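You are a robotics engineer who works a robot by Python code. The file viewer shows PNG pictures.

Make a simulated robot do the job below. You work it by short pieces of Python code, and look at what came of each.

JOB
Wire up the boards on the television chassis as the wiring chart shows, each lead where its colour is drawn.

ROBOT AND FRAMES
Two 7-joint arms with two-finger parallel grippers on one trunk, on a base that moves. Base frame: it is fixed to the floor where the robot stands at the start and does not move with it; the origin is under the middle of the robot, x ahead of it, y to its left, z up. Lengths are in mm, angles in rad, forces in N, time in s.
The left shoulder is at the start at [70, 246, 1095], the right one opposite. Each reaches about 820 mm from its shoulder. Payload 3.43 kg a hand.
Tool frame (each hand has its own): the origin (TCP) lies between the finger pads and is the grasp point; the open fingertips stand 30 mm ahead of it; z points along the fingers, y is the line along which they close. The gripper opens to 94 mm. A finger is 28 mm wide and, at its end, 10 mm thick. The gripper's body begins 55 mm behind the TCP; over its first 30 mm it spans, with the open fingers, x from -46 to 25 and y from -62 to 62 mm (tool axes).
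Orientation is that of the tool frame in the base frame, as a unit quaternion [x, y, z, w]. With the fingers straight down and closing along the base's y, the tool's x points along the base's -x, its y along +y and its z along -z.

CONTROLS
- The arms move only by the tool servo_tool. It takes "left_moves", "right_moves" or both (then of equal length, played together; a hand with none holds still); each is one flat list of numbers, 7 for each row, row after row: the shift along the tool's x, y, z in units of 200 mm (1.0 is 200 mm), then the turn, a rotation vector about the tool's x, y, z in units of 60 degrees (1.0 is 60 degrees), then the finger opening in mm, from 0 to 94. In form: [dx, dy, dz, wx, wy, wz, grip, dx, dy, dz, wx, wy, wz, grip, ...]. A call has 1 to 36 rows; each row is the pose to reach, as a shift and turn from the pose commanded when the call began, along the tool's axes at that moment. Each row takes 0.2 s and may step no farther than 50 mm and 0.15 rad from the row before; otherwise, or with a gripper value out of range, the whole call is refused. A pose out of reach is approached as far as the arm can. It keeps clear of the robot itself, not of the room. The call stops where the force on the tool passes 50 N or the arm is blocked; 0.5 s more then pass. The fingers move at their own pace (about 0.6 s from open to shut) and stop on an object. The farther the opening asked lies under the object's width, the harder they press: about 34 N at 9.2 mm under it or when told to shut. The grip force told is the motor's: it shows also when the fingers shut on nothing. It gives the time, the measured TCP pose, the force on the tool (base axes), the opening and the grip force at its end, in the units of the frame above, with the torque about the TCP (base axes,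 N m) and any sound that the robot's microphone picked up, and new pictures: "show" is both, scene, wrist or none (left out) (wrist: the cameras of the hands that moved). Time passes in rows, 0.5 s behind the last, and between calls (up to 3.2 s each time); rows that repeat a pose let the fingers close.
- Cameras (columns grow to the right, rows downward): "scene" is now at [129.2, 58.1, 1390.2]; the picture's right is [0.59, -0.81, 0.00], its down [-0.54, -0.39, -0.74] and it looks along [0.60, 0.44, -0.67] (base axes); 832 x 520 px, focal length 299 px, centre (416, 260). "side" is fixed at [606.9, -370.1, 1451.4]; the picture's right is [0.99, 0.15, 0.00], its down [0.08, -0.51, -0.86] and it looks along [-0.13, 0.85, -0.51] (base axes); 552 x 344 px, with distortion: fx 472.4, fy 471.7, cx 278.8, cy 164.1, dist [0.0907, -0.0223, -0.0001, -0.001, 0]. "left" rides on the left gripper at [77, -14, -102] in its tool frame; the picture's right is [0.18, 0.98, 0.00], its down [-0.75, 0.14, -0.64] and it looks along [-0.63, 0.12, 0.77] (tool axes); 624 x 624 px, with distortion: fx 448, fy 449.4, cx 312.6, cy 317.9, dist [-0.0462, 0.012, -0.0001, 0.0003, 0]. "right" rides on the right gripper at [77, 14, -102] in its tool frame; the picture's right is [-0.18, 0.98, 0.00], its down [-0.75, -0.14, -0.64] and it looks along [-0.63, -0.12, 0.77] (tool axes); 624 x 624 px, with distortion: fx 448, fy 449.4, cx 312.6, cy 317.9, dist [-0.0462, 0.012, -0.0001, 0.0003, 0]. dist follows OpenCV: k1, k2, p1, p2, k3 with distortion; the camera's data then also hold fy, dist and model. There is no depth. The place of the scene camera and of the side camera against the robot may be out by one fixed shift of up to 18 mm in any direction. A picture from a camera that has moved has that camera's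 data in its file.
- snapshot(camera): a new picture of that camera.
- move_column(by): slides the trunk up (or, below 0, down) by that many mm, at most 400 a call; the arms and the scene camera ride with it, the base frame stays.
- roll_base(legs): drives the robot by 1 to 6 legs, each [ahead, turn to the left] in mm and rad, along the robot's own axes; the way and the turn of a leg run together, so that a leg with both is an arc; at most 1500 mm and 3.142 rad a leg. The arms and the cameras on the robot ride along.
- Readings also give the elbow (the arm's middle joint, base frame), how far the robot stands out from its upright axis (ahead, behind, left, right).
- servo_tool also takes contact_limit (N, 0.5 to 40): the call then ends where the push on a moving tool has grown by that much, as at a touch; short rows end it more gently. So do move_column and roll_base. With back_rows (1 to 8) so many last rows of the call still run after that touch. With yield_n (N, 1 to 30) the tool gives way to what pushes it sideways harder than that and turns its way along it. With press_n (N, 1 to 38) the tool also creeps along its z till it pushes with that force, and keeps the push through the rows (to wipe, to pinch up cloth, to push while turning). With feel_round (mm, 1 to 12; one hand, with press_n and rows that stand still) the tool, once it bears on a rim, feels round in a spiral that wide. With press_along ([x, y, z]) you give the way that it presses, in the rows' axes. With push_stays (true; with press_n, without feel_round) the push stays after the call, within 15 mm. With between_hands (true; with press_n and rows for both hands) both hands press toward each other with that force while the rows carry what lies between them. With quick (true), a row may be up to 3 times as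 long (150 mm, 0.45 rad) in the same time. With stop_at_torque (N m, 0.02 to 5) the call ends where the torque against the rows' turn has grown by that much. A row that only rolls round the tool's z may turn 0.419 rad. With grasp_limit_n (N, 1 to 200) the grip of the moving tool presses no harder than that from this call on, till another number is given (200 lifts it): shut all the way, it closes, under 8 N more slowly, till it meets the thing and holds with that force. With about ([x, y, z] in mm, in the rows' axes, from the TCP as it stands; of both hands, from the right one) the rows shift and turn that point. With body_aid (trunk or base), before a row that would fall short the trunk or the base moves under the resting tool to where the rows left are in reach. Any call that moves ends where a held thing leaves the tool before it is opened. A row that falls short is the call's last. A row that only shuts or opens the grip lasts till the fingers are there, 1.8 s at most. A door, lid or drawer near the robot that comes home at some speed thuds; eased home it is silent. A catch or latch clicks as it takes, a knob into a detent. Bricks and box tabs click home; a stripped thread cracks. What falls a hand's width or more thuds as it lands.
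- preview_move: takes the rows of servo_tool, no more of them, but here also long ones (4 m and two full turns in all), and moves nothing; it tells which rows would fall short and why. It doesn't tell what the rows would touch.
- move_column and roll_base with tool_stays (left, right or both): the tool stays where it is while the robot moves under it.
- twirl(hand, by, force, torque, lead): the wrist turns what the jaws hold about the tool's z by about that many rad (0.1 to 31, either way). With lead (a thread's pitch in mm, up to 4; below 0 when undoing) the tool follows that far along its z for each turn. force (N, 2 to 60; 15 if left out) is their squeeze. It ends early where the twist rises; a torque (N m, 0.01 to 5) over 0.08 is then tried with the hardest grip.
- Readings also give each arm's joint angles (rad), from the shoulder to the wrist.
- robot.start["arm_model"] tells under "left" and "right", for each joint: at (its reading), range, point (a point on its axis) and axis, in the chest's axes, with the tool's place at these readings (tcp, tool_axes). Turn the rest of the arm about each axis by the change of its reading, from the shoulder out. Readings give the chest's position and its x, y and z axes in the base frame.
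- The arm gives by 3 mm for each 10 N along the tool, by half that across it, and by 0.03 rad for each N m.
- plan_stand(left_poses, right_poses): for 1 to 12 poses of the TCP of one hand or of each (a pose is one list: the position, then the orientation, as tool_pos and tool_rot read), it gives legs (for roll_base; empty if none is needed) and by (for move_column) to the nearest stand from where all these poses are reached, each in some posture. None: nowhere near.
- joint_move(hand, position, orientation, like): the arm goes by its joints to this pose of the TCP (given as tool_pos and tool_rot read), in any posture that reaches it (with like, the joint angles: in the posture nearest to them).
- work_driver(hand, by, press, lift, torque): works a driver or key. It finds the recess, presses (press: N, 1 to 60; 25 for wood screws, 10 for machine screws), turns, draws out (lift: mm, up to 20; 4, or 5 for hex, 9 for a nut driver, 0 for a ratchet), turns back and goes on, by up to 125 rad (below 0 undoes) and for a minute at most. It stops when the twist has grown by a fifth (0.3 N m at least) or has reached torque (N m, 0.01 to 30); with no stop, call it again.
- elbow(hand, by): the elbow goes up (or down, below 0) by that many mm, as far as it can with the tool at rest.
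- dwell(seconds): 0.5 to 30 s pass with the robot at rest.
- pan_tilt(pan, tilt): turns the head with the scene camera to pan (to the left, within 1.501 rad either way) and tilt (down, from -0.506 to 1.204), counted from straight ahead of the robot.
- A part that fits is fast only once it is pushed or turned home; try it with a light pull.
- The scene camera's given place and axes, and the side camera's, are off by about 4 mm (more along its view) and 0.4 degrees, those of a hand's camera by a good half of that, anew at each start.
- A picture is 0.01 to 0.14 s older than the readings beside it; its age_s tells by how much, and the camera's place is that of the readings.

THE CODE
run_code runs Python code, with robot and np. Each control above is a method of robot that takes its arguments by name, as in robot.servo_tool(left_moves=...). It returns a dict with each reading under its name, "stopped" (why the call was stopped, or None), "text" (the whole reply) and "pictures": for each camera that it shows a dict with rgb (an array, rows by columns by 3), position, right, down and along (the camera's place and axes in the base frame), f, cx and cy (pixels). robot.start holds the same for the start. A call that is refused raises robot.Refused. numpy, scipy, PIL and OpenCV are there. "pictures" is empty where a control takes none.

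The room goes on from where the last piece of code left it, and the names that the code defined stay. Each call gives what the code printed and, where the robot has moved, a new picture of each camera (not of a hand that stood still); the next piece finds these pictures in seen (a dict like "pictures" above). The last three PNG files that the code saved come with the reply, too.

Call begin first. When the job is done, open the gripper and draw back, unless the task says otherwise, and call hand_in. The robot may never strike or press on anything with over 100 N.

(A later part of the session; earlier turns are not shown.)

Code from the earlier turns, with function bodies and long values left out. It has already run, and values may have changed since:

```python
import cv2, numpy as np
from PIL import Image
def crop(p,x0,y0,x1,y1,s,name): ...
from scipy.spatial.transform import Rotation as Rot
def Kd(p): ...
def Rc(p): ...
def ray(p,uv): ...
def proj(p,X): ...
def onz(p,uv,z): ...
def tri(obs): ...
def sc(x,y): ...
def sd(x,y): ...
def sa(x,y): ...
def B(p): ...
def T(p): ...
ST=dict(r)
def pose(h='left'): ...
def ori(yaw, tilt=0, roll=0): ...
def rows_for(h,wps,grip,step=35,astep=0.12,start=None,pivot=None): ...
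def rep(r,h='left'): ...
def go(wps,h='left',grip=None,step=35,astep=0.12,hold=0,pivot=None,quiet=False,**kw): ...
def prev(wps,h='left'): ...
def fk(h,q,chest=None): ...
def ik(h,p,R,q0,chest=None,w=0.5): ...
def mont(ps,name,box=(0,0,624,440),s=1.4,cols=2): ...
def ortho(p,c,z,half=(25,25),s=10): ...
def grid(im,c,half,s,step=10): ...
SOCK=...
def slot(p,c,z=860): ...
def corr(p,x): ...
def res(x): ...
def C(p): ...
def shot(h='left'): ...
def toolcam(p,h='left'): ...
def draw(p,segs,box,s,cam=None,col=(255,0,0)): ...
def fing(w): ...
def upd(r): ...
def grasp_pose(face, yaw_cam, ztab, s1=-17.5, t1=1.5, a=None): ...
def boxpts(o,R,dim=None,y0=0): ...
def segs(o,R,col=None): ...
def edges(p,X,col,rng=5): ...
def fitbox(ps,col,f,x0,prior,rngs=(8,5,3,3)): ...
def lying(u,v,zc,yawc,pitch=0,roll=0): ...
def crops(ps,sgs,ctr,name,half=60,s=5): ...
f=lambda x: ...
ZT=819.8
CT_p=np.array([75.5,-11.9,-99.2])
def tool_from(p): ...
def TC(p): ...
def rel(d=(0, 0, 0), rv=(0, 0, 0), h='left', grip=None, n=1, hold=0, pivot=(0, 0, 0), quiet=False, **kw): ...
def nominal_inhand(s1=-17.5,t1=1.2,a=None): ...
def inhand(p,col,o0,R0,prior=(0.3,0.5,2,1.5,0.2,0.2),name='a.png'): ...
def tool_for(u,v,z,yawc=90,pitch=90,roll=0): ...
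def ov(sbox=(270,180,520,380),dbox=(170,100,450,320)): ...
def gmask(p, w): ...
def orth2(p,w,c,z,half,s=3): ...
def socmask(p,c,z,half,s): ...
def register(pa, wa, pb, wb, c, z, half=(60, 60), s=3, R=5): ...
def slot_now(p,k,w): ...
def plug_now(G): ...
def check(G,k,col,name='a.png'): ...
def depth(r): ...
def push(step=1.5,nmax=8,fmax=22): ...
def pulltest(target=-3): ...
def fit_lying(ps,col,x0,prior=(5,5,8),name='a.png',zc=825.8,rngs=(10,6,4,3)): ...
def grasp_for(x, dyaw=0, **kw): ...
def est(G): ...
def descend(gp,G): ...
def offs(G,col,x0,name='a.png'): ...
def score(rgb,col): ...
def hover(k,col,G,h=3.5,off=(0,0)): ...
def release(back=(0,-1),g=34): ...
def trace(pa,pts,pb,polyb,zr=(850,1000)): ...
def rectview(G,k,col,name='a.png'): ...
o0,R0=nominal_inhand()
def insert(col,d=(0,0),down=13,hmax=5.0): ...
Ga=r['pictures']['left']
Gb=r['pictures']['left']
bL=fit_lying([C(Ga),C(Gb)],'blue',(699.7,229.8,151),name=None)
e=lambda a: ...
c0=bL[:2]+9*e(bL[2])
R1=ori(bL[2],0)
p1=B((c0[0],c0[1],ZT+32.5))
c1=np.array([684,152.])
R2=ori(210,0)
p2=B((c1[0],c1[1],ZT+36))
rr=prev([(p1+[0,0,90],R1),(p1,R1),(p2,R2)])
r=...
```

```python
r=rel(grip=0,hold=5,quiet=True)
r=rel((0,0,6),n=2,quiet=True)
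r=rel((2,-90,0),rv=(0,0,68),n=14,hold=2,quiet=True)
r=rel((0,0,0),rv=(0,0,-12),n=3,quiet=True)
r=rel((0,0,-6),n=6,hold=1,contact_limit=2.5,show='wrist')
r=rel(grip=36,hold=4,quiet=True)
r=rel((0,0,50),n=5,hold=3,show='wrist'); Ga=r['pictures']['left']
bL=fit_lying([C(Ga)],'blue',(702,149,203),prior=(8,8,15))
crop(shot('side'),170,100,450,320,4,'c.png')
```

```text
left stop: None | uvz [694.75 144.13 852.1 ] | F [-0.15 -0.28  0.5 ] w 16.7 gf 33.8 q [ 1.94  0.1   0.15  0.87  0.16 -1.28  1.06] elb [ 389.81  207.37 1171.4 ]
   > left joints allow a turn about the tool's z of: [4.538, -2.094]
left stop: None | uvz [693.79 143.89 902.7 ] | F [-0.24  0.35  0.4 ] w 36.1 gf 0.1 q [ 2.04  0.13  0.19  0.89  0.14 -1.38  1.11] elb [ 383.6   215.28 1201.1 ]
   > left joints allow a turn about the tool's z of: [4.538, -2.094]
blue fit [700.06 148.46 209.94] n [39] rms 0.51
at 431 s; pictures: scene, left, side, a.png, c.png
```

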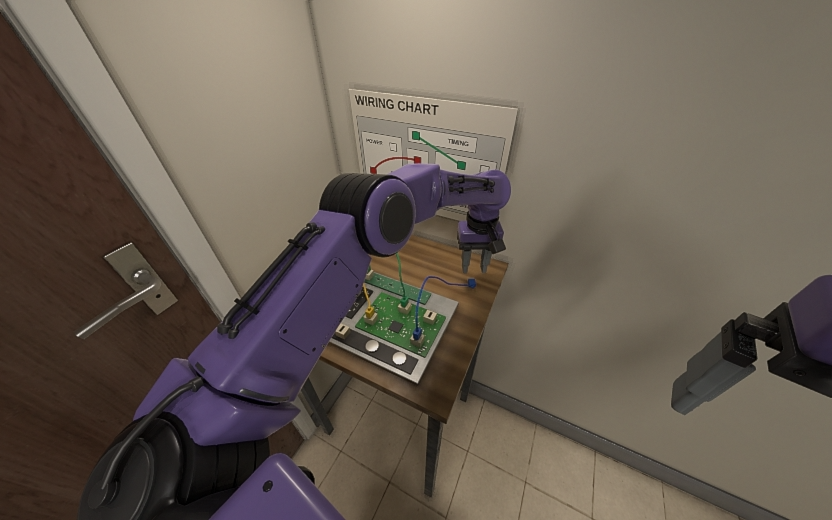

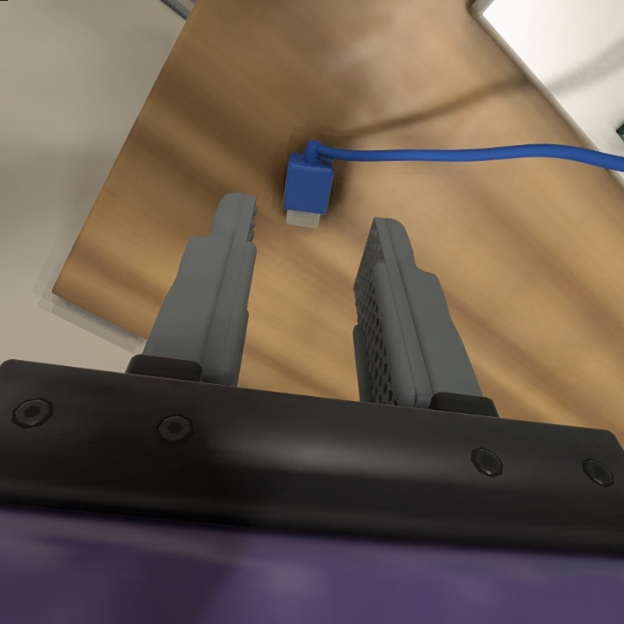

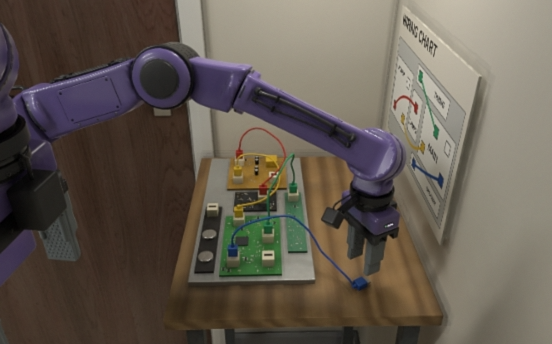

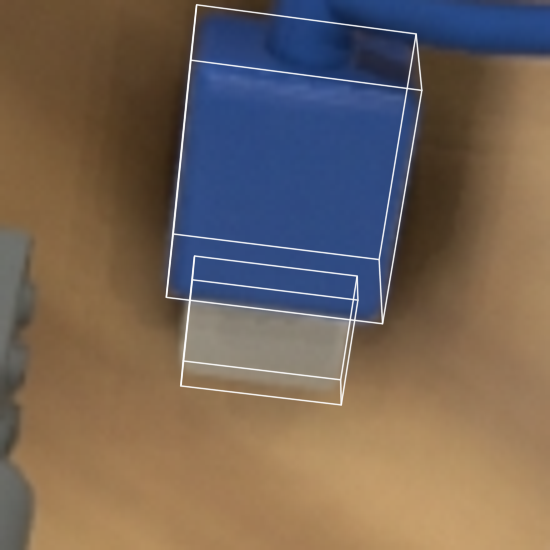

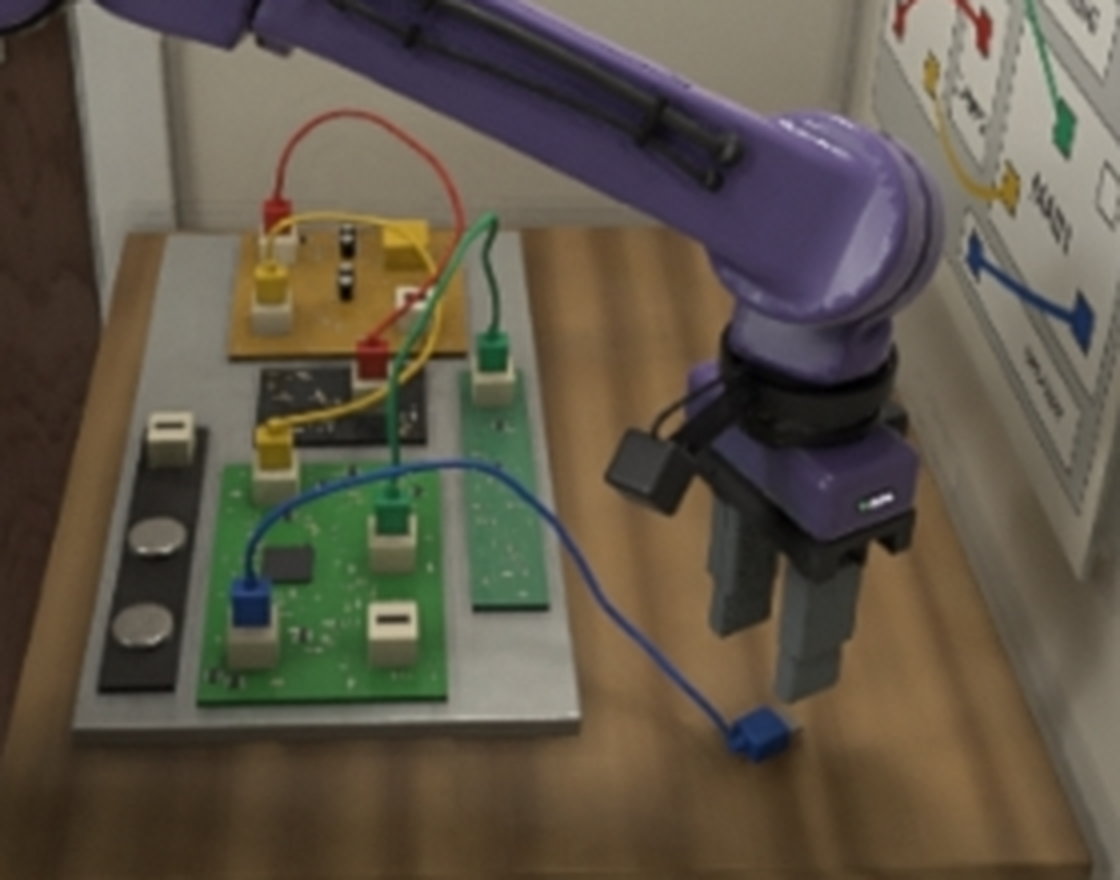

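```python
bL=np.array([700.5,148.8,210.])
gp,gR=grasp_for(bL,0); print(T(gp),'cam',T(gp+gR@CT_p))
HO,HR=o0+R0@[0.15,0,0.6],R0.copy()
su,sv=SOCK['speaker']; print(SOCK['speaker'])
carry=[tool_for(640,140,915,215,30),tool_for(520,150,950,240,50),tool_for(420,240,950,265,60),tool_for(411,325,930,270,90)]
rr=prev([(gp+[0,0,75],gR),(gp,gR),(gp+[0,0,50],gR)]+carry+[tool_for(411,343,857,270,90)])
if 'every row is in reach' in rr['text']:
    r=go([(gp+[0,0,75],gR),(gp+[0,0,42],gR)],grip=29,step=20,astep=0.09,hold=3,show='wrist'); G0=r['pictures']['left']
    x=fit_lying([C(G0)],'blue',bL,prior=(5,5,3))
```

```text
[675.08 134.12 852.21] cam [573.81  61.91 866.81]
(np.float64(410.97066944589164), np.float64(342.9800447202593))
every row is in reach
left stop: None | uvz [677.24 134.75 893.8 ] | F [-0.38  0.17 -0.2 ] w 28.9 gf 0.1 q [ 2.3  -0.12  0.13  1.6  -1.26 -0.7   2.27] elb [ 335.47  153.05 1265.  ]
   > left joints allow a turn about the tool's z of: [5.236, -0.873]
blue fit [704.43 150.21 209.98] n [46] rms 0.52
at 435 s; pictures: scene, left, side, a.png
```

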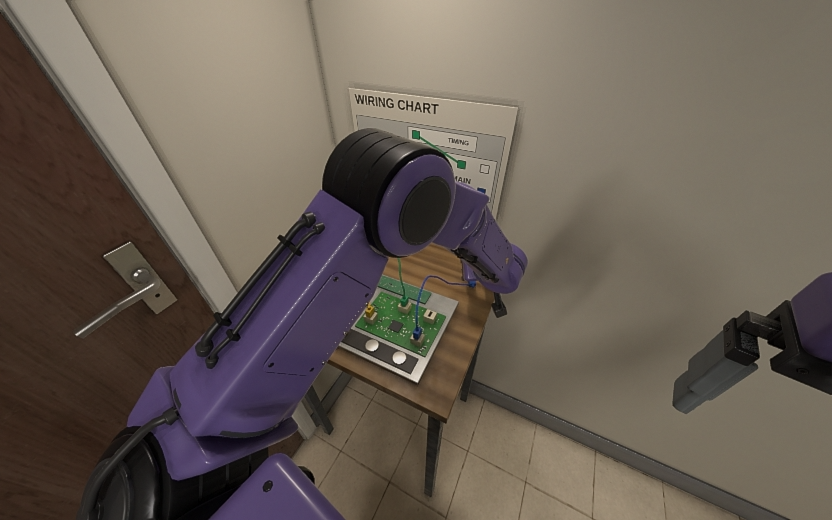

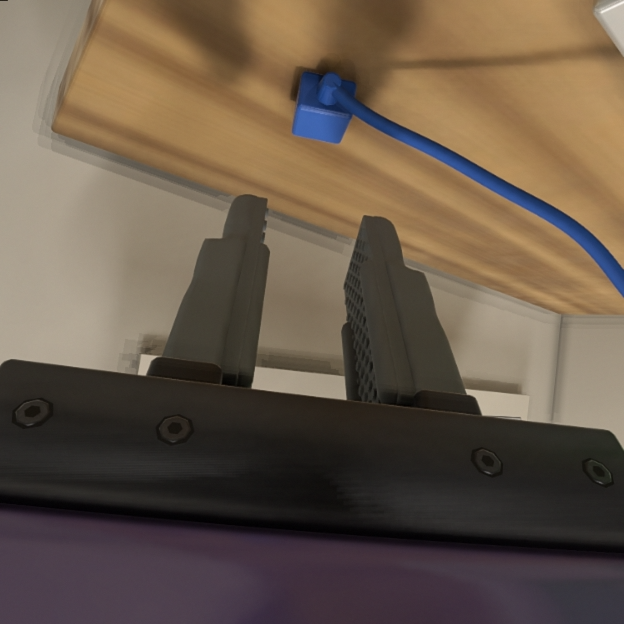

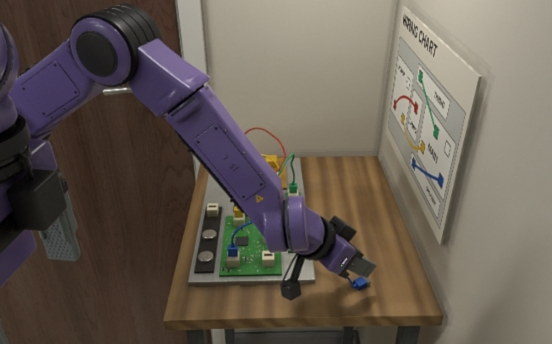

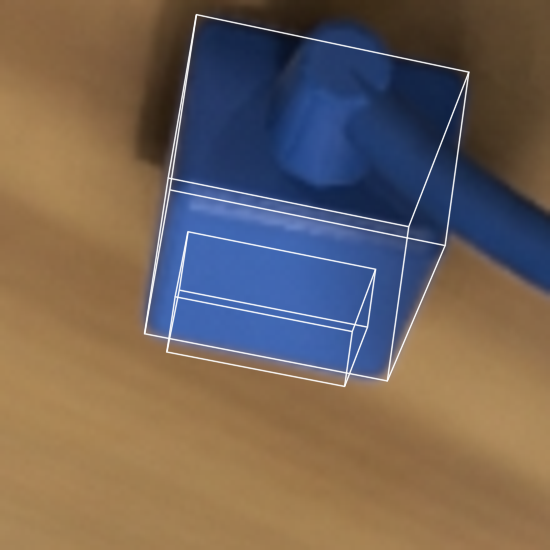

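```python
gp,gR=grasp_for((702.3,149.5,210),0)
G1=descend(gp,G0); print(T(est(G1)[0]),T(gp))
x,d=offs(G1,'blue',(702.3,149.5,210))
```

```text
corr [  0.56  -0.05 -41.59]
stopped in row 10 (left hand): the force on the tool changed by as much as was asked; the commanded pose now lies on the row's line, as far along as the tool got corner [685.94 139.91 820.07]
left stop: None | uvz [675.47 133.94 851.4 ] | F [-0.47  0.19  0.4 ] w 28.9 gf 0.0 q [ 2.2  -0.16  0.09  1.56 -1.33 -0.66  2.38] elb [ 346.75  138.24 1238.7 ]
   > left joints allow a turn about the tool's z of: [5.411, -0.698]
[674.91 133.85 851.68] [676.88 134.82 852.21]
blue fit [704.4  148.99 211.36   0.02] n [46] rms 0.68
offset from the planned place [ 4.41  0.66 -0.07]
at 440 s; pictures: scene, left, side, a.png
```

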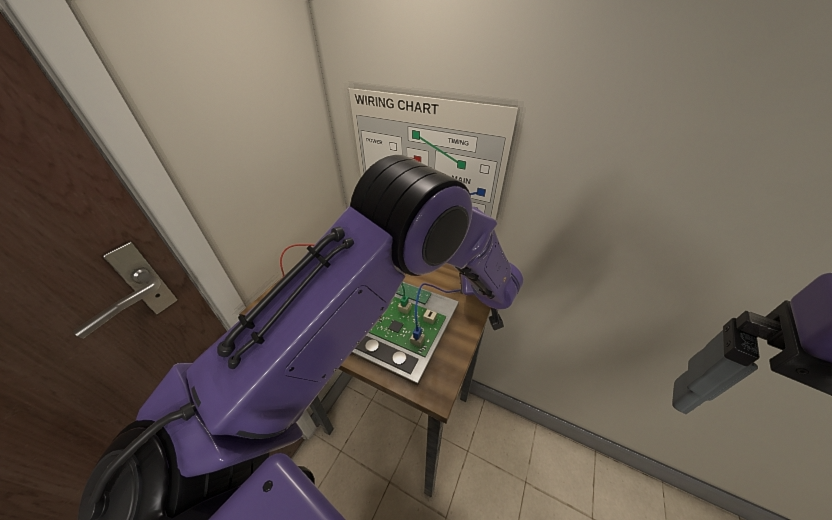

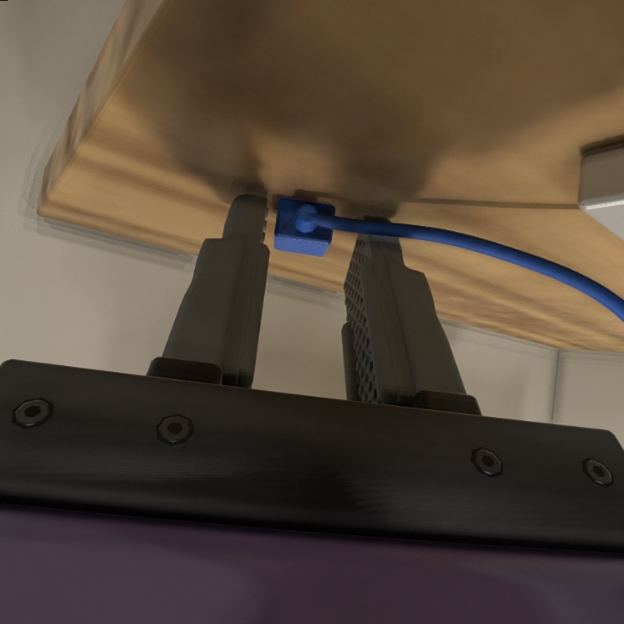

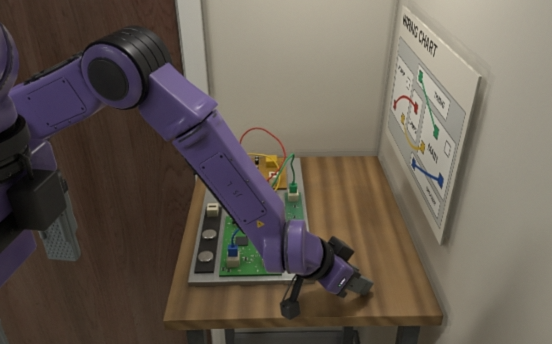

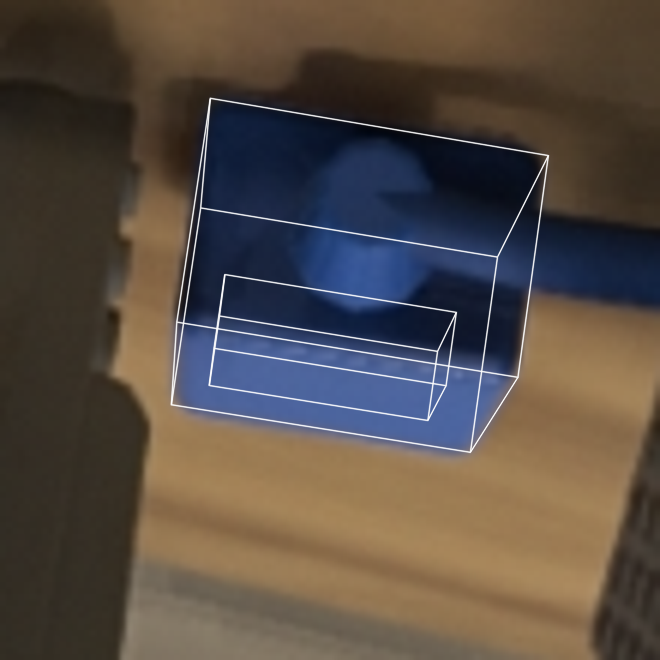

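```python
r=rel((2.8,-0.7,0),n=1,hold=1,quiet=True)
r=rel(grip=0,hold=5,show='wrist')
r=rel((-10,-3,50),n=5,hold=2,show='wrist'); G=r['pictures']['left']
crops([TC(G)],segs(HO,HR),HO,'a.png',half=50,s=6)
rr=prev(carry)
if 'every row is in reach' in rr['text']:
    r=go(carry,step=22,astep=0.11,hold=3,pivot=HO,show='wrist'); G=r['pictures']['left']
    a,b=ov(sbox=(250,170,500,370))
```

```text
left stop: None | uvz [678.96 132.41 851.6 ] | F [-0.37 -0.95  0.7 ] w 16.7 gf 33.9 q [ 2.19 -0.16  0.09  1.55 -1.32 -0.67  2.36] elb [ 350.92  137.71 1234.2 ]
   > left joints allow a turn about the tool's z of: [5.411, -0.698]
left stop: None | uvz [670.01 129.53 901.9 ] | F [ 0.46 -0.28  0.6 ] w 16.7 gf 34.1 q [ 2.34 -0.14  0.13  1.63 -1.23 -0.7   2.26] elb [ 328.51  147.07 1271.9 ]
   > left joints allow a turn about the tool's z of: [5.236, -0.873]
every row is in reach
left stop: None | uvz [410.31 350.7  961.  ] | F [ 0.1  -0.02 -0.6 ] w 16.7 gf 34.4 q [ 2.44  2.09  0.99  1.99 -0.35 -2.14  2.67] elb [ 93.65 502.26 989.6 ]
   > left joints allow a turn about the tool's z of: [6.283, -0.524]
at 450 s; pictures: scene, left, side, a.png, b.png, c.png
```

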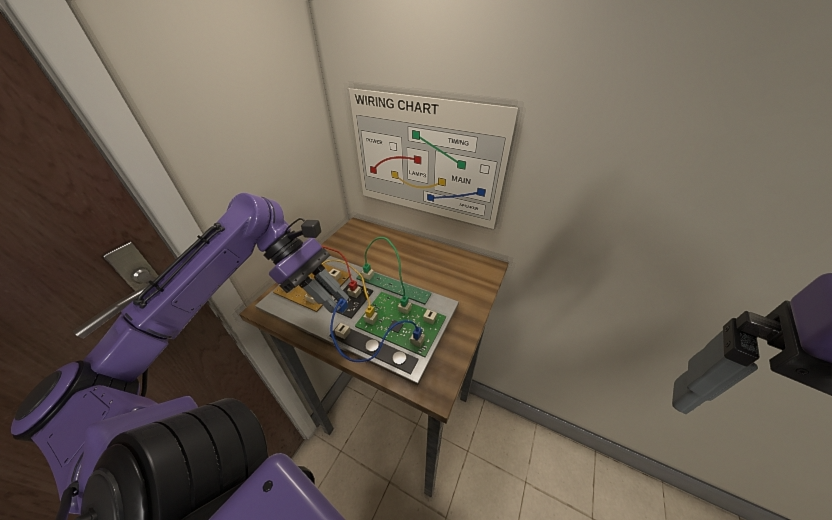

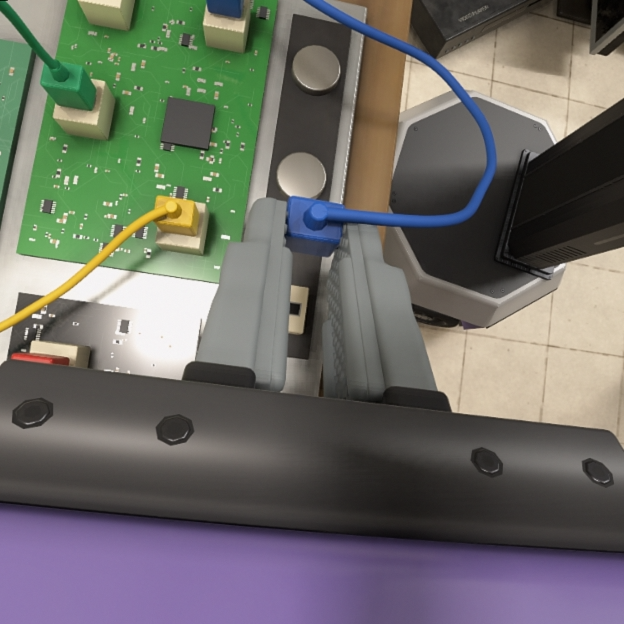

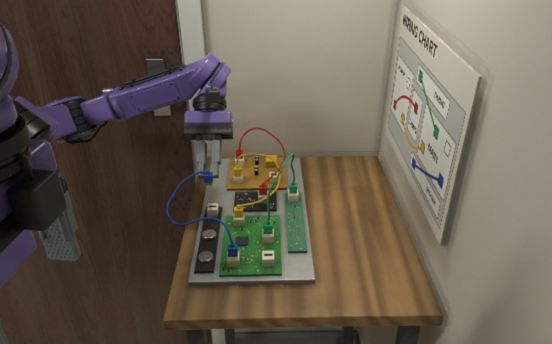

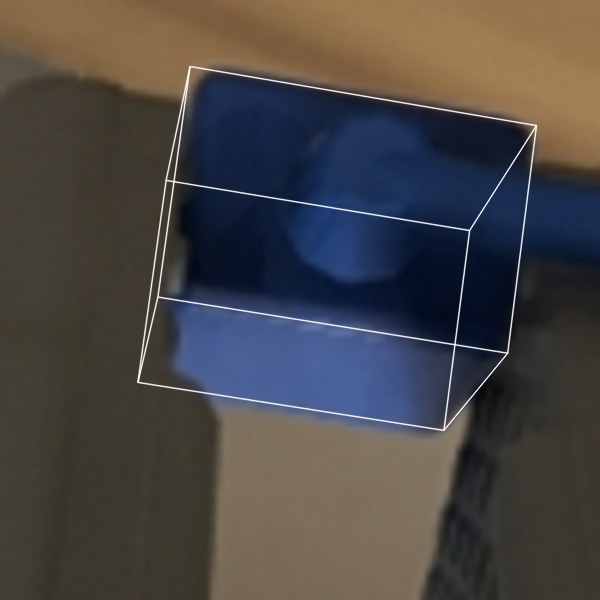

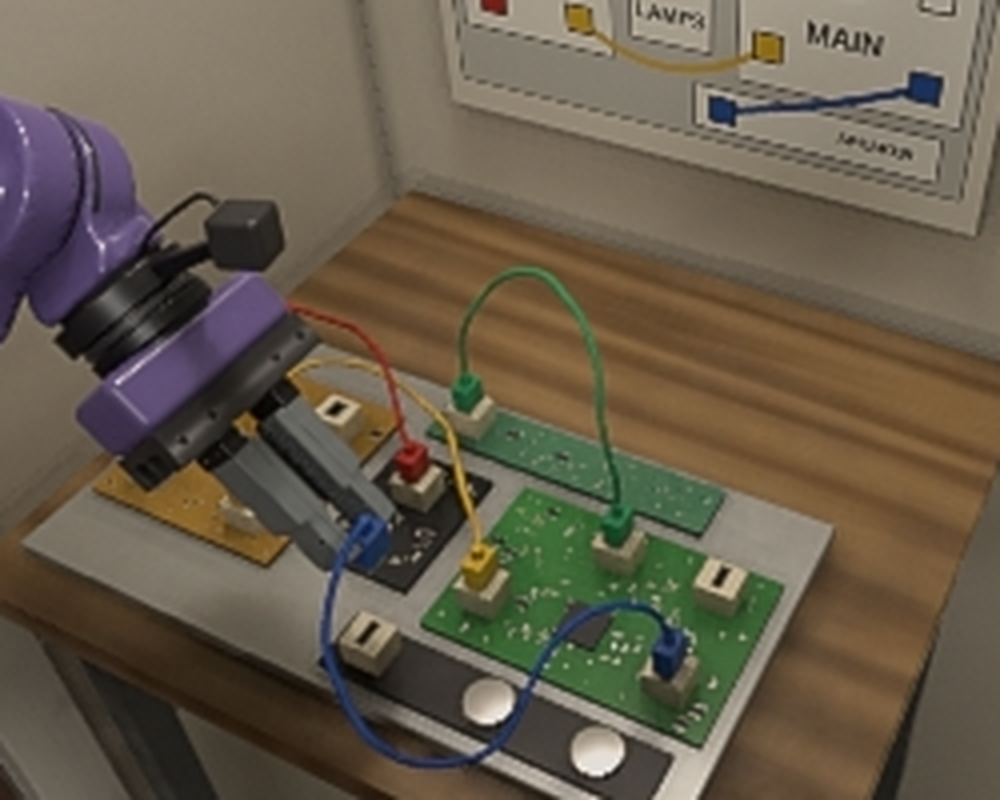

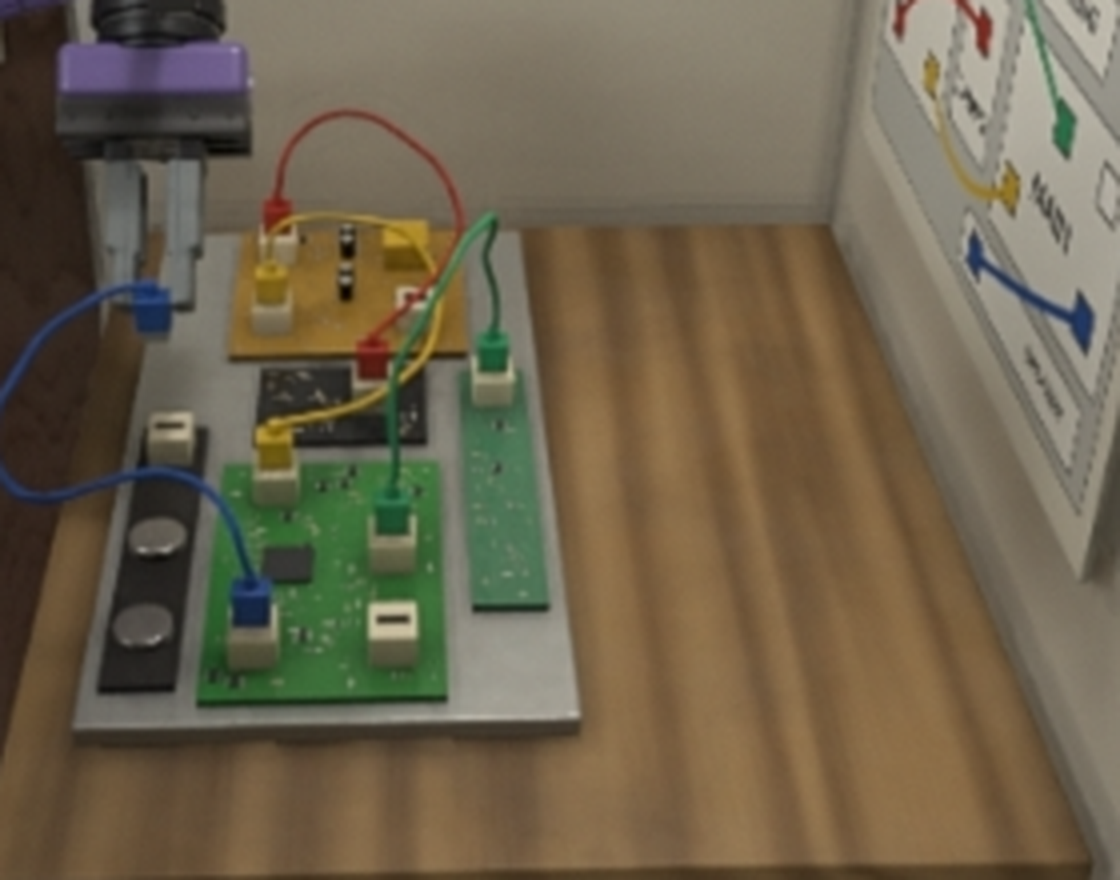

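```python
print(r['text'])
for n,ua,ub in [('lever tip',(78,335),(103,91)),('lever root',(152,287),(153,90)),('plate top',(119,248),(154,59)),('plate bottom',(161,308),(161,116))]:
    X,e_=tri([(a,ua),(b,ub)]); print(n,T(X),e_)
q=np.array(ST['left_joint angles']); print(T(fk('left',q)[2]))
# self-motion path
p,R=pose(); qq=q.copy()
for i in range(14):
    J=np.array([np.r_[fk('left',qq+np.eye(7)[k]*1e-4)[0]-fk('left',qq)[0],200*Rot.from_matrix(fk('left',qq)[1].T@fk('left',qq+np.eye(7)[k]*1e-4)[1]).as_rotvec()]/1e-4 for k in range(7)]).T
    n_=np.linalg.svd(J)[2][-1]
    if i==0:
        if fk('left',qq+n_*0.01)[2][3][2]<fk('left',qq)[2][3][2]: n_=-n_
    elif n_@nl<0: n_=-n_
    nl=n_; qq,_=ik('left',p,R,qq+0.25*n_); print(qq,T(fk('left',qq)[2][3]))
crop(a,0,170,330,470,3,'a.png')
```

```text
time: 450.2
left_tool_pos: [342.6, 417.1, 961.0]
left_tool_rot: [0.712, -0.595, 0.286, 0.24]
left_wrist_force: [0.1, 0.0, -0.6]
left_mean force: [-0.26, 0.53, -0.19]
left_wrist_torque: [0.05, 0.0, 0.02]
left_width: 16.7
left_grasp_force: 34.4
left_joint angles: [2.445, 2.091, 0.995, 1.991, -0.347, -2.142, 2.665]
left_elbow: [4.3, 510.9, 989.6]
right_tool_pos: [350.4, -111.2, 1165.9]
right_tool_rot: [0.0, 1.0, 0.0, 0.0]
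right_wrist_force: [0.3, -0.5, -0.1]
right_mean force: [-0.15, 0.02, -0.35]
right_wrist_torque: [0.01, 0.0, 0.0]
right_width: 94.0
right_grasp_force: 0.0
right_joint angles: [2.449, 0.71, 1.438, 1.925, 1.58, 2.189, -2.669]
right_elbow: [225.4, -412.4, 1270.8]
left joints allow a turn about the tool's z of: [6.283, -0.524]
trunk travel left (down, up): [-673.0, 167.0]
robot x, y, heading: [3.9, -1.8, -0.002]
stands out: [406.0, 272.0, 604.0, 479.0]
chest position: [-1.2, -1.0, 1093.4]
chest axes: [[1.0, 0.0, -0.0002], [0.0, 1.0, 0.0002], [0.0002, -0.0002, 1.0]]
head pan, tilt: [0.632, 0.73]
lever tip [ 147.57  581.96 1022.21] [array([-0.2, -1.2]), array([-0.4,  0.6])]
lever root [ 256.03  599.28 1014.79] [array([-0.7, -2.6]), array([-0.8,  1.8])]
plate top [ 262.45  633.38 1081.24] [array([-0.5, -1.3]), array([-0.3,  0.9])]
plate bottom [254.63 652.56 925.41] [array([-0.1, -0.5]), array([-0.2,  0.3])]
[[  98.44  161.26 1093.52]
 [ 110.55  229.39 1093.54]
 [  96.46  308.42 1060.5 ]
 [  91.63  500.52  989.45]
 [ 197.92  513.46 1018.72]
 [ 408.94  482.14 1097.51]
 [ 408.9   444.01 1057.86]]
[ 2.28  2.04  1.09  1.99 -0.35 -2.03  2.56] [  86.45  508.1  1013.29]
[ 2.1   2.01  1.21  1.99 -0.34 -1.94  2.47] [  81.89  513.12 1035.41]
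[ 1.92  1.98  1.33  1.99 -0.32 -1.86  2.39] [  78.89  516.3  1056.37]
[ 1.74  1.97  1.46  1.99 -0.3  -1.79  2.32] [  77.16  518.   1076.43]
[ 1.55  1.97  1.6   1.99 -0.28 -1.73  2.25] [  76.51  518.42 1096.1 ]
[ 1.36  1.97  1.73  1.99 -0.24 -1.67  2.18] [  76.9   517.61 1115.95]
[ 1.18  1.99  1.86  1.99 -0.2  -1.61  2.1 ] [  78.42  515.43 1136.58]
[ 1.    2.02  1.99  1.99 -0.15 -1.56  2.02] [  81.35  511.57 1158.54]
[ 0.82  2.06  2.1   1.99 -0.09 -1.5   1.93] [  86.11  505.52 1182.2 ]
[ 0.64  2.12  2.19  1.99 -0.01 -1.45  1.82] [  93.23  496.63 1207.5 ]
[ 0.48  2.18  2.27  1.99  0.09 -1.4   1.71] [ 103.21  484.33 1233.74]
[ 0.33  2.27  2.33  1.99  0.2  -1.37  1.58] [ 116.31  468.36 1259.57]
[ 0.2   2.35  2.36  1.99  0.34 -1.35  1.46] [ 132.42  448.84 1283.46]
[ 0.08  2.45  2.38  1.99  0.48 -1.36  1.33] [ 151.26  426.16 1304.1 ]
at 450 s; pictures: a.png
```

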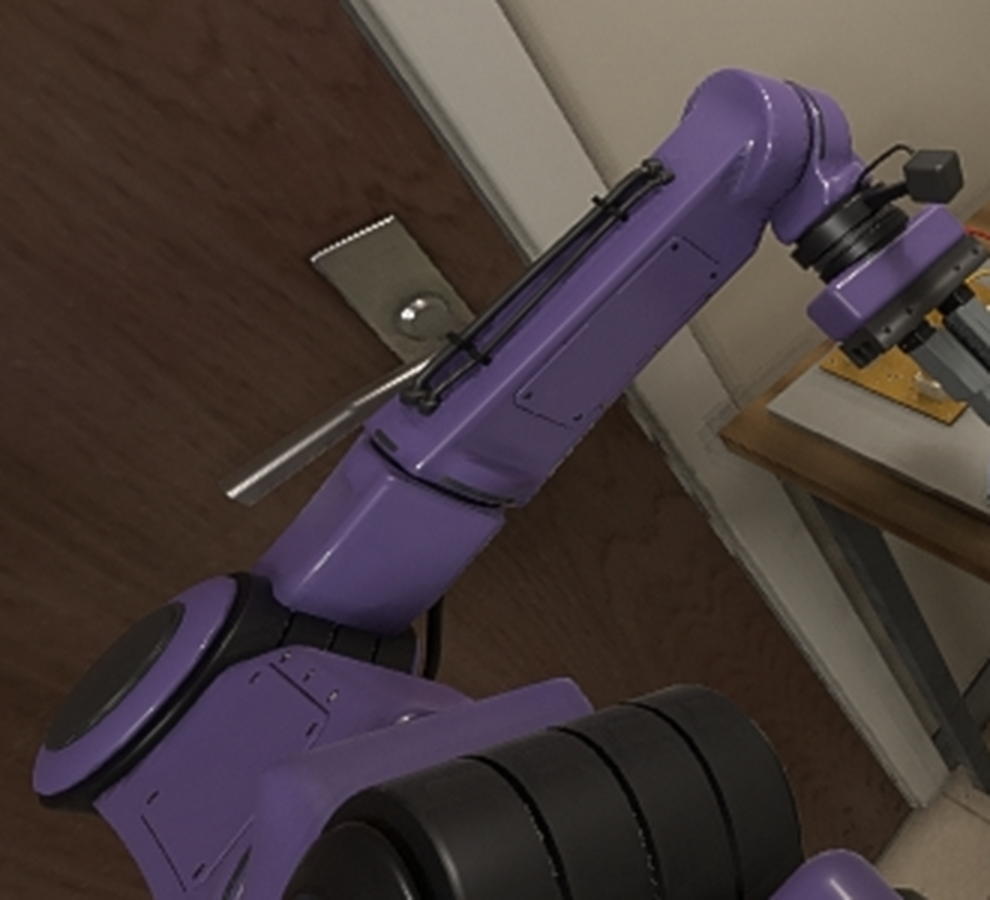

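```python
LEV=np.linspace([145,582,1020],[262,582,1018],12)
def clear(q,chest=None):
    pts=T(fk('left',q,chest)[2]); arm=np.vstack([np.linspace(pts[i],pts[i+1],15) for i in (2,3,4)])
    return round(np.linalg.norm(arm[:,None]-LEV[None],axis=2).min(),1),round(arm[:,1].max(),1)
def selfmotion(p,R,q,sgn,n,step=0.2,chest=None):
    qq,_=ik('left',p,R,q,chest); out=[qq]
    for i in range(n):
        f0=fk('left',qq,chest)
        J=np.array([np.r_[fk('left',qq+np.eye(7)[k]*1e-4,chest)[0]-f0[0],200*Rot.from_matrix(f0[1].T@fk('left',qq+np.eye(7)[k]*1e-4,chest)[1]).as_rotvec()]/1e-4 for k in range(7)]).T
        n_=np.linalg.svd(J)[2][-1]
        if i==0:
            if (fk('left',qq+n_*0.01,chest)[2][3][2]-f0[2][3][2])*sgn<0: n_=-n_
        elif n_@nl<0: n_=-n_
        nl=n_; qq,e_=ik('left',p,R,qq+step*n_,chest); out.append(qq)
    return out
print('now',clear(q))
for qq in selfmotion(p,R,q,-1,6): print(qq,T(fk('left',qq)[2][3]),clear(qq))
pi_,Ri=tool_for(411,343,857,270,90); print('insert pose')
for qq in selfmotion(pi_,Ri,q,-1,6): print(qq,T(fk('left',qq)[2][3]),clear(qq))
print('elbow up')
for dz in (0,100,160):
    ch=(np.array(ST['chest position'])+[0,0,dz],np.eye(3))
    for zz in (857,930):
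        s_,e_=ik('left',*tool_for(411,343,zz,270,90),np.array([2.6,0.5,-0.52,1.97,0.95,-1.23,1.05]),ch); print(dz,zz,s_,round(e_,1),T(fk('left',s_,ch)[2][3]),clear(s_,ch))
```

```text
now (np.float64(68.5), np.float64(513.5))
[ 2.45  2.09  0.99  1.99 -0.35 -2.14  2.66] [ 92.92 500.86 990.11] (np.float64(68.2), np.float64(513.8))
[ 2.57  2.13  0.93  1.99 -0.34 -2.24  2.75] [ 99.52 493.37 971.49] (np.float64(75.0), np.float64(508.3))
[ 2.68  2.18  0.87  1.99 -0.31 -2.34  2.85] [107.2  484.59 953.67] (np.float64(83.6), np.float64(501.9))
[ 2.78  2.23  0.84  1.99 -0.27 -2.46  2.96] [115.47 475.08 937.61] (np.float64(90.7), np.float64(494.9))
[ 2.8   2.24  0.83  1.99 -0.26 -2.49  2.99] [117.73 472.48 933.66] (np.float64(92.4), np.float64(493.0))
[ 2.8   2.24  0.83  1.99 -0.26 -2.49  2.99] [117.73 472.48 933.66] (np.float64(92.4), np.float64(493.0))
[ 2.8   2.24  0.83  1.99 -0.26 -2.49  2.99] [117.73 472.48 933.66] (np.float64(92.4), np.float64(493.0))
insert pose
[ 2.51  2.19  0.82  1.91 -0.51 -2.12  2.48] [ 81.89 486.05 959.34] (np.float64(81.5), np.float64(508.8))
[ 2.62  2.26  0.79  1.91 -0.5  -2.23  2.58] [ 87.29 474.69 938.65] (np.float64(90.5), np.float64(500.6))
[ 2.71  2.32  0.77  1.91 -0.48 -2.36  2.68] [ 93.95 462.47 920.04] (np.float64(99.9), np.float64(500.6))
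[ 2.78  2.37  0.76  1.91 -0.44 -2.49  2.79] [101.23 450.31 904.3 ] (np.float64(107.9), np.float64(500.6))
[ 2.85  2.42  0.76  1.91 -0.38 -2.62  2.9 ] [108.36 439.15 891.81] (np.float64(115.1), np.float64(500.6))
[ 2.88  2.45  0.76  1.91 -0.33 -2.72  2.99] [113.23 431.85 884.48] (np.float64(119.6), np.float64(500.6))
[ 2.88  2.45  0.76  1.91 -0.33 -2.72  2.99] [113.23 431.85 884.48] (np.float64(119.6), np.float64(500.6))
elbow up
0 857 [ 2.72  0.58 -0.77  1.91  0.9  -1.35  0.86] 0.0 [ 253.4   383.17 1295.11] (np.float64(166.6), np.float64(500.5))
0 930 [ 2.88  0.45 -0.82  1.93  0.92 -1.52  1.03] 0.0 [ 218.32  358.3  1331.13] (np.float64(187.0), np.float64(500.5))
100 857 [ 2.44  0.79 -0.6   1.78  0.87 -1.17  0.69] 0.0 [ 289.44  417.74 1324.73] (np.float64(168.2), np.float64(500.5))
100 930 [ 2.65  0.64 -0.73  1.88  0.89 -1.3   0.81] 0.0 [ 264.76  392.97 1378.32] (np.float64(187.0), np.float64(500.5))
160 857 [ 2.2   0.88 -0.43  1.66  0.87 -1.11  0.62] 0.0 [ 305.42  430.09 1333.76] (np.float64(168.8), np.float64(500.5))
160 930 [ 2.48  0.76 -0.63  1.81  0.87 -1.19  0.71] 0.0 [ 285.68  413.76 1395.06] (np.float64(187.0), np.float64(500.5))
at 450 s; pictures: none, as the robot has not moved
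```

```python
r=upd(robot.elbow(hand='left',by=-30)); rep(r); print(clear(np.array(ST['left_joint angles'])))
for d in [(0,0,-20),(0,0,-20),(0,8,-5)]:
    r=rel(d,n=4,hold=2,contact_limit=5,show='wrist'); c=clear(np.array(ST['left_joint angles'])); print(c)
    if c[0]<70: break
G=r['pictures']['left']
if c[0]>=70:
    G=hover('speaker','blue',G,h=8,off=(0,-2)); print(clear(np.array(ST['left_joint angles'])))
```

```text
left stop: None | uvz [410.3  351.21 960.9 ] | F [-0.17 -0.38  0.4 ] w 16.7 gf 34.2 q [ 2.66  2.17  0.89  1.99 -0.32 -2.33  2.84] elb [104.74 485.77 956.7 ]
(np.float64(82.0), np.float64(503.2))
left stop: None | uvz [409.64 350.92 939.1 ] | F [-0.56  0.3  -0.9 ] w 16.7 gf 33.9 q [ 2.58  2.18  0.89  1.99 -0.39 -2.23  2.72] elb [ 97.03 485.82 958.6 ]
   > left joints allow a turn about the tool's z of: [6.283, -0.698]
(np.float64(82.7), np.float64(504.0))
left stop: None | uvz [408.97 350.02 920.7 ] | F [-0.01  0.51 -0.1 ] w 16.7 gf 33.4 q [ 2.53  2.18  0.87  1.99 -0.45 -2.15  2.62] elb [ 90.43 489.83 960.  ]
   > left joints allow a turn about the tool's z of: [6.109, -0.698]
(np.float64(84.5), np.float64(504.1))
left stop: None | uvz [409.08 358.03 914.7 ] | F [0.01 0.61 0.2 ] w 16.7 gf 34.4 q [ 2.52  2.19  0.88  1.97 -0.45 -2.16  2.6 ] elb [ 86.03 487.97 962.  ]
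   > left joints allow a turn about the tool's z of: [6.109, -0.698]
(np.float64(81.7), np.float64(506.6))
move [  2.18   8.31 -10.88] turn [-0.1  -0.05 -0.02]
left stop: None | uvz [411.24 366.18 904.  ] | F [-1.04 -0.12  0.3 ] w 16.7 gf 34.2 q [ 2.52  2.19  0.85  1.93 -0.47 -2.16  2.56] elb [ 85.26 486.49 959.2 ]
   > left joints allow a turn about the tool's z of: [6.109, -0.698]
tip [410.65 339.85 865.57] axis [ 0.12 -0.13 57.3 ] x [-57.3   -0.07   0.12]
(np.float64(79.7), np.float64(508.6))
at 457 s; pictures: scene, left, side, a.png, b.png
```

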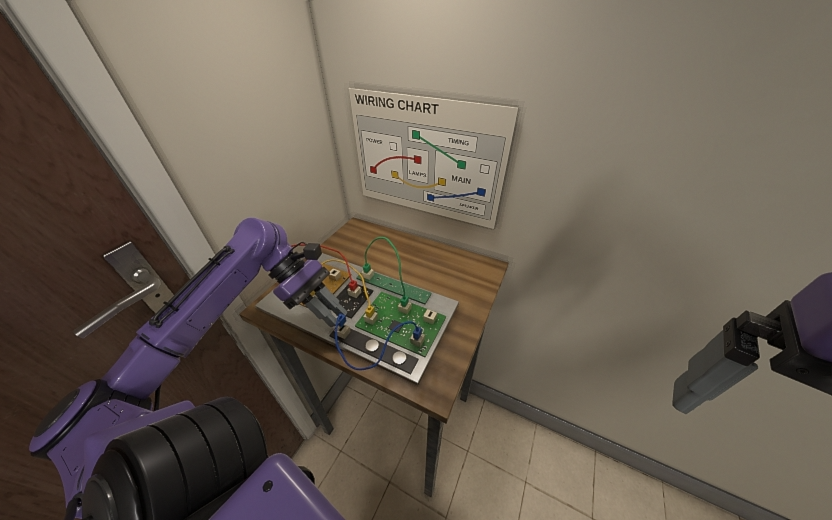

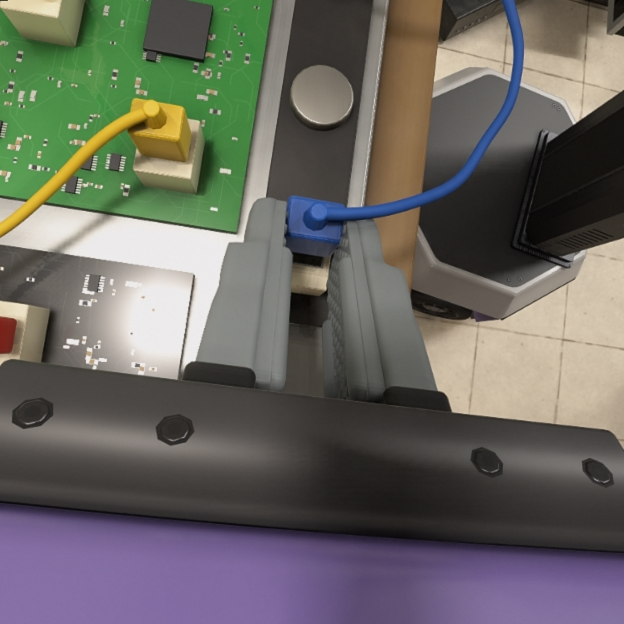

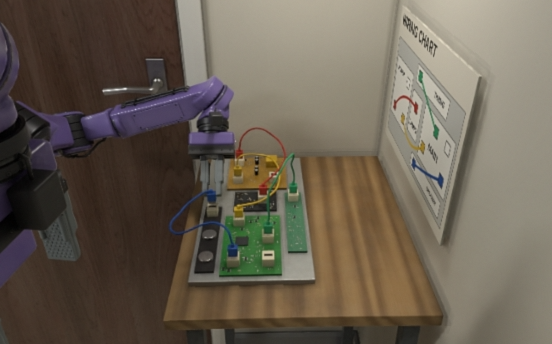

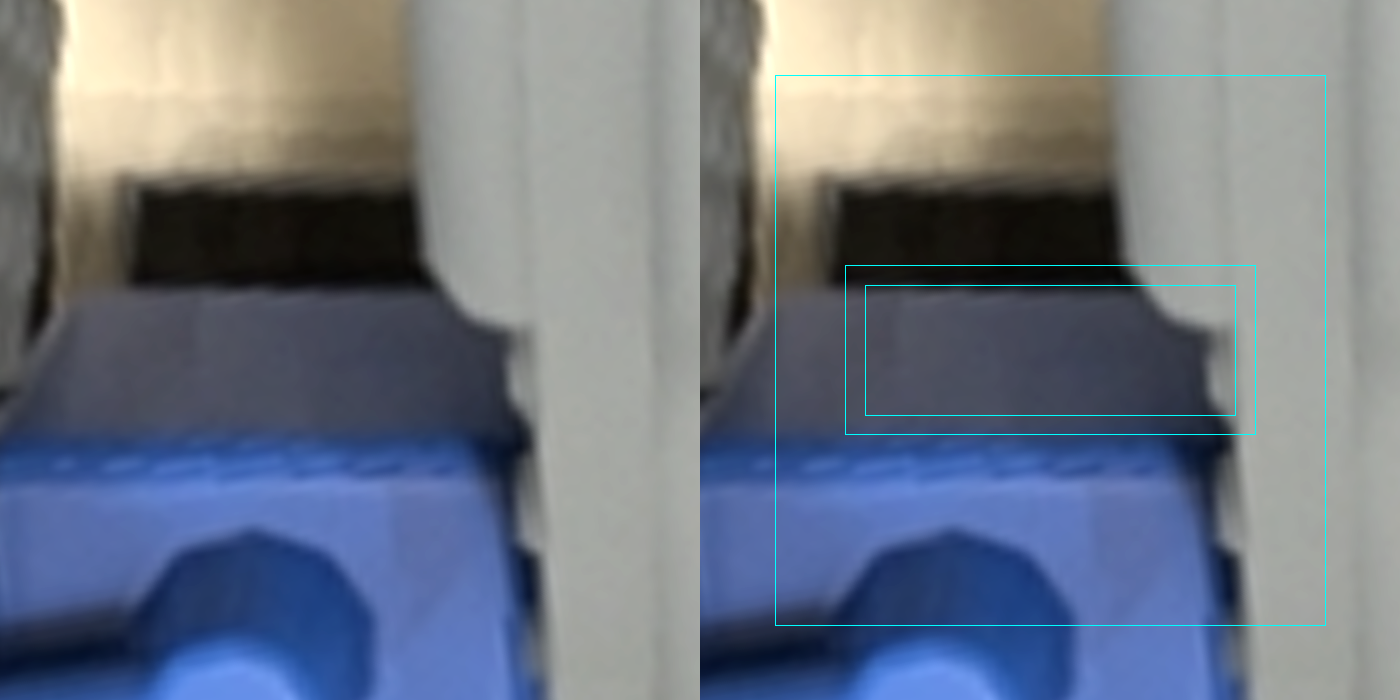

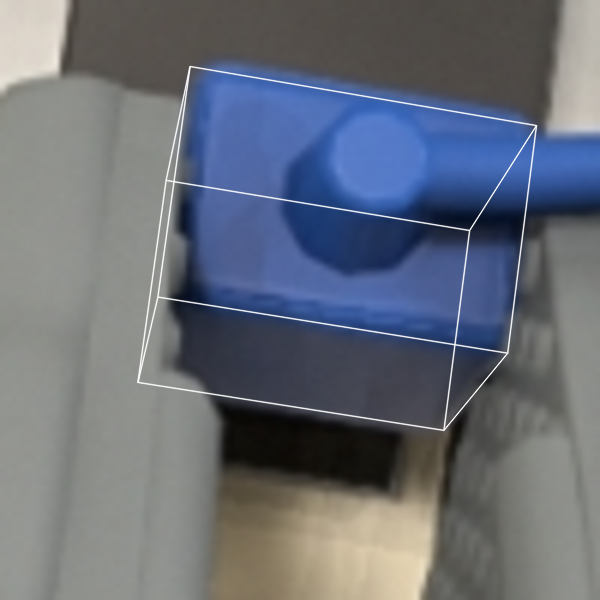

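```python
r=rel((-1.1,3.7,-6),n=3,hold=5,contact_limit=4,show='wrist'); G=r['pictures']['left']
print(clear(np.array(ST['left_joint angles']))); rectview(G,'speaker','blue')
```

```text
left stop: None | uvz [411.35 371.95 899.8 ] | F [ 0.01 -0.51  0.4 ] w 16.7 gf 34.0 q [ 2.52  2.2   0.85  1.92 -0.47 -2.17  2.54] elb [ 84.46 487.14 960.6 ]
   > left joints allow a turn about the tool's z of: [6.109, -0.873]
(np.float64(78.1), np.float64(509.6))
tip [410.52 345.24 859.86] axis [ 0.05 -0.25 57.3 ] x [-57.3   -0.04   0.05]
at 459 s; pictures: scene, left, side, a.png, b.png
```

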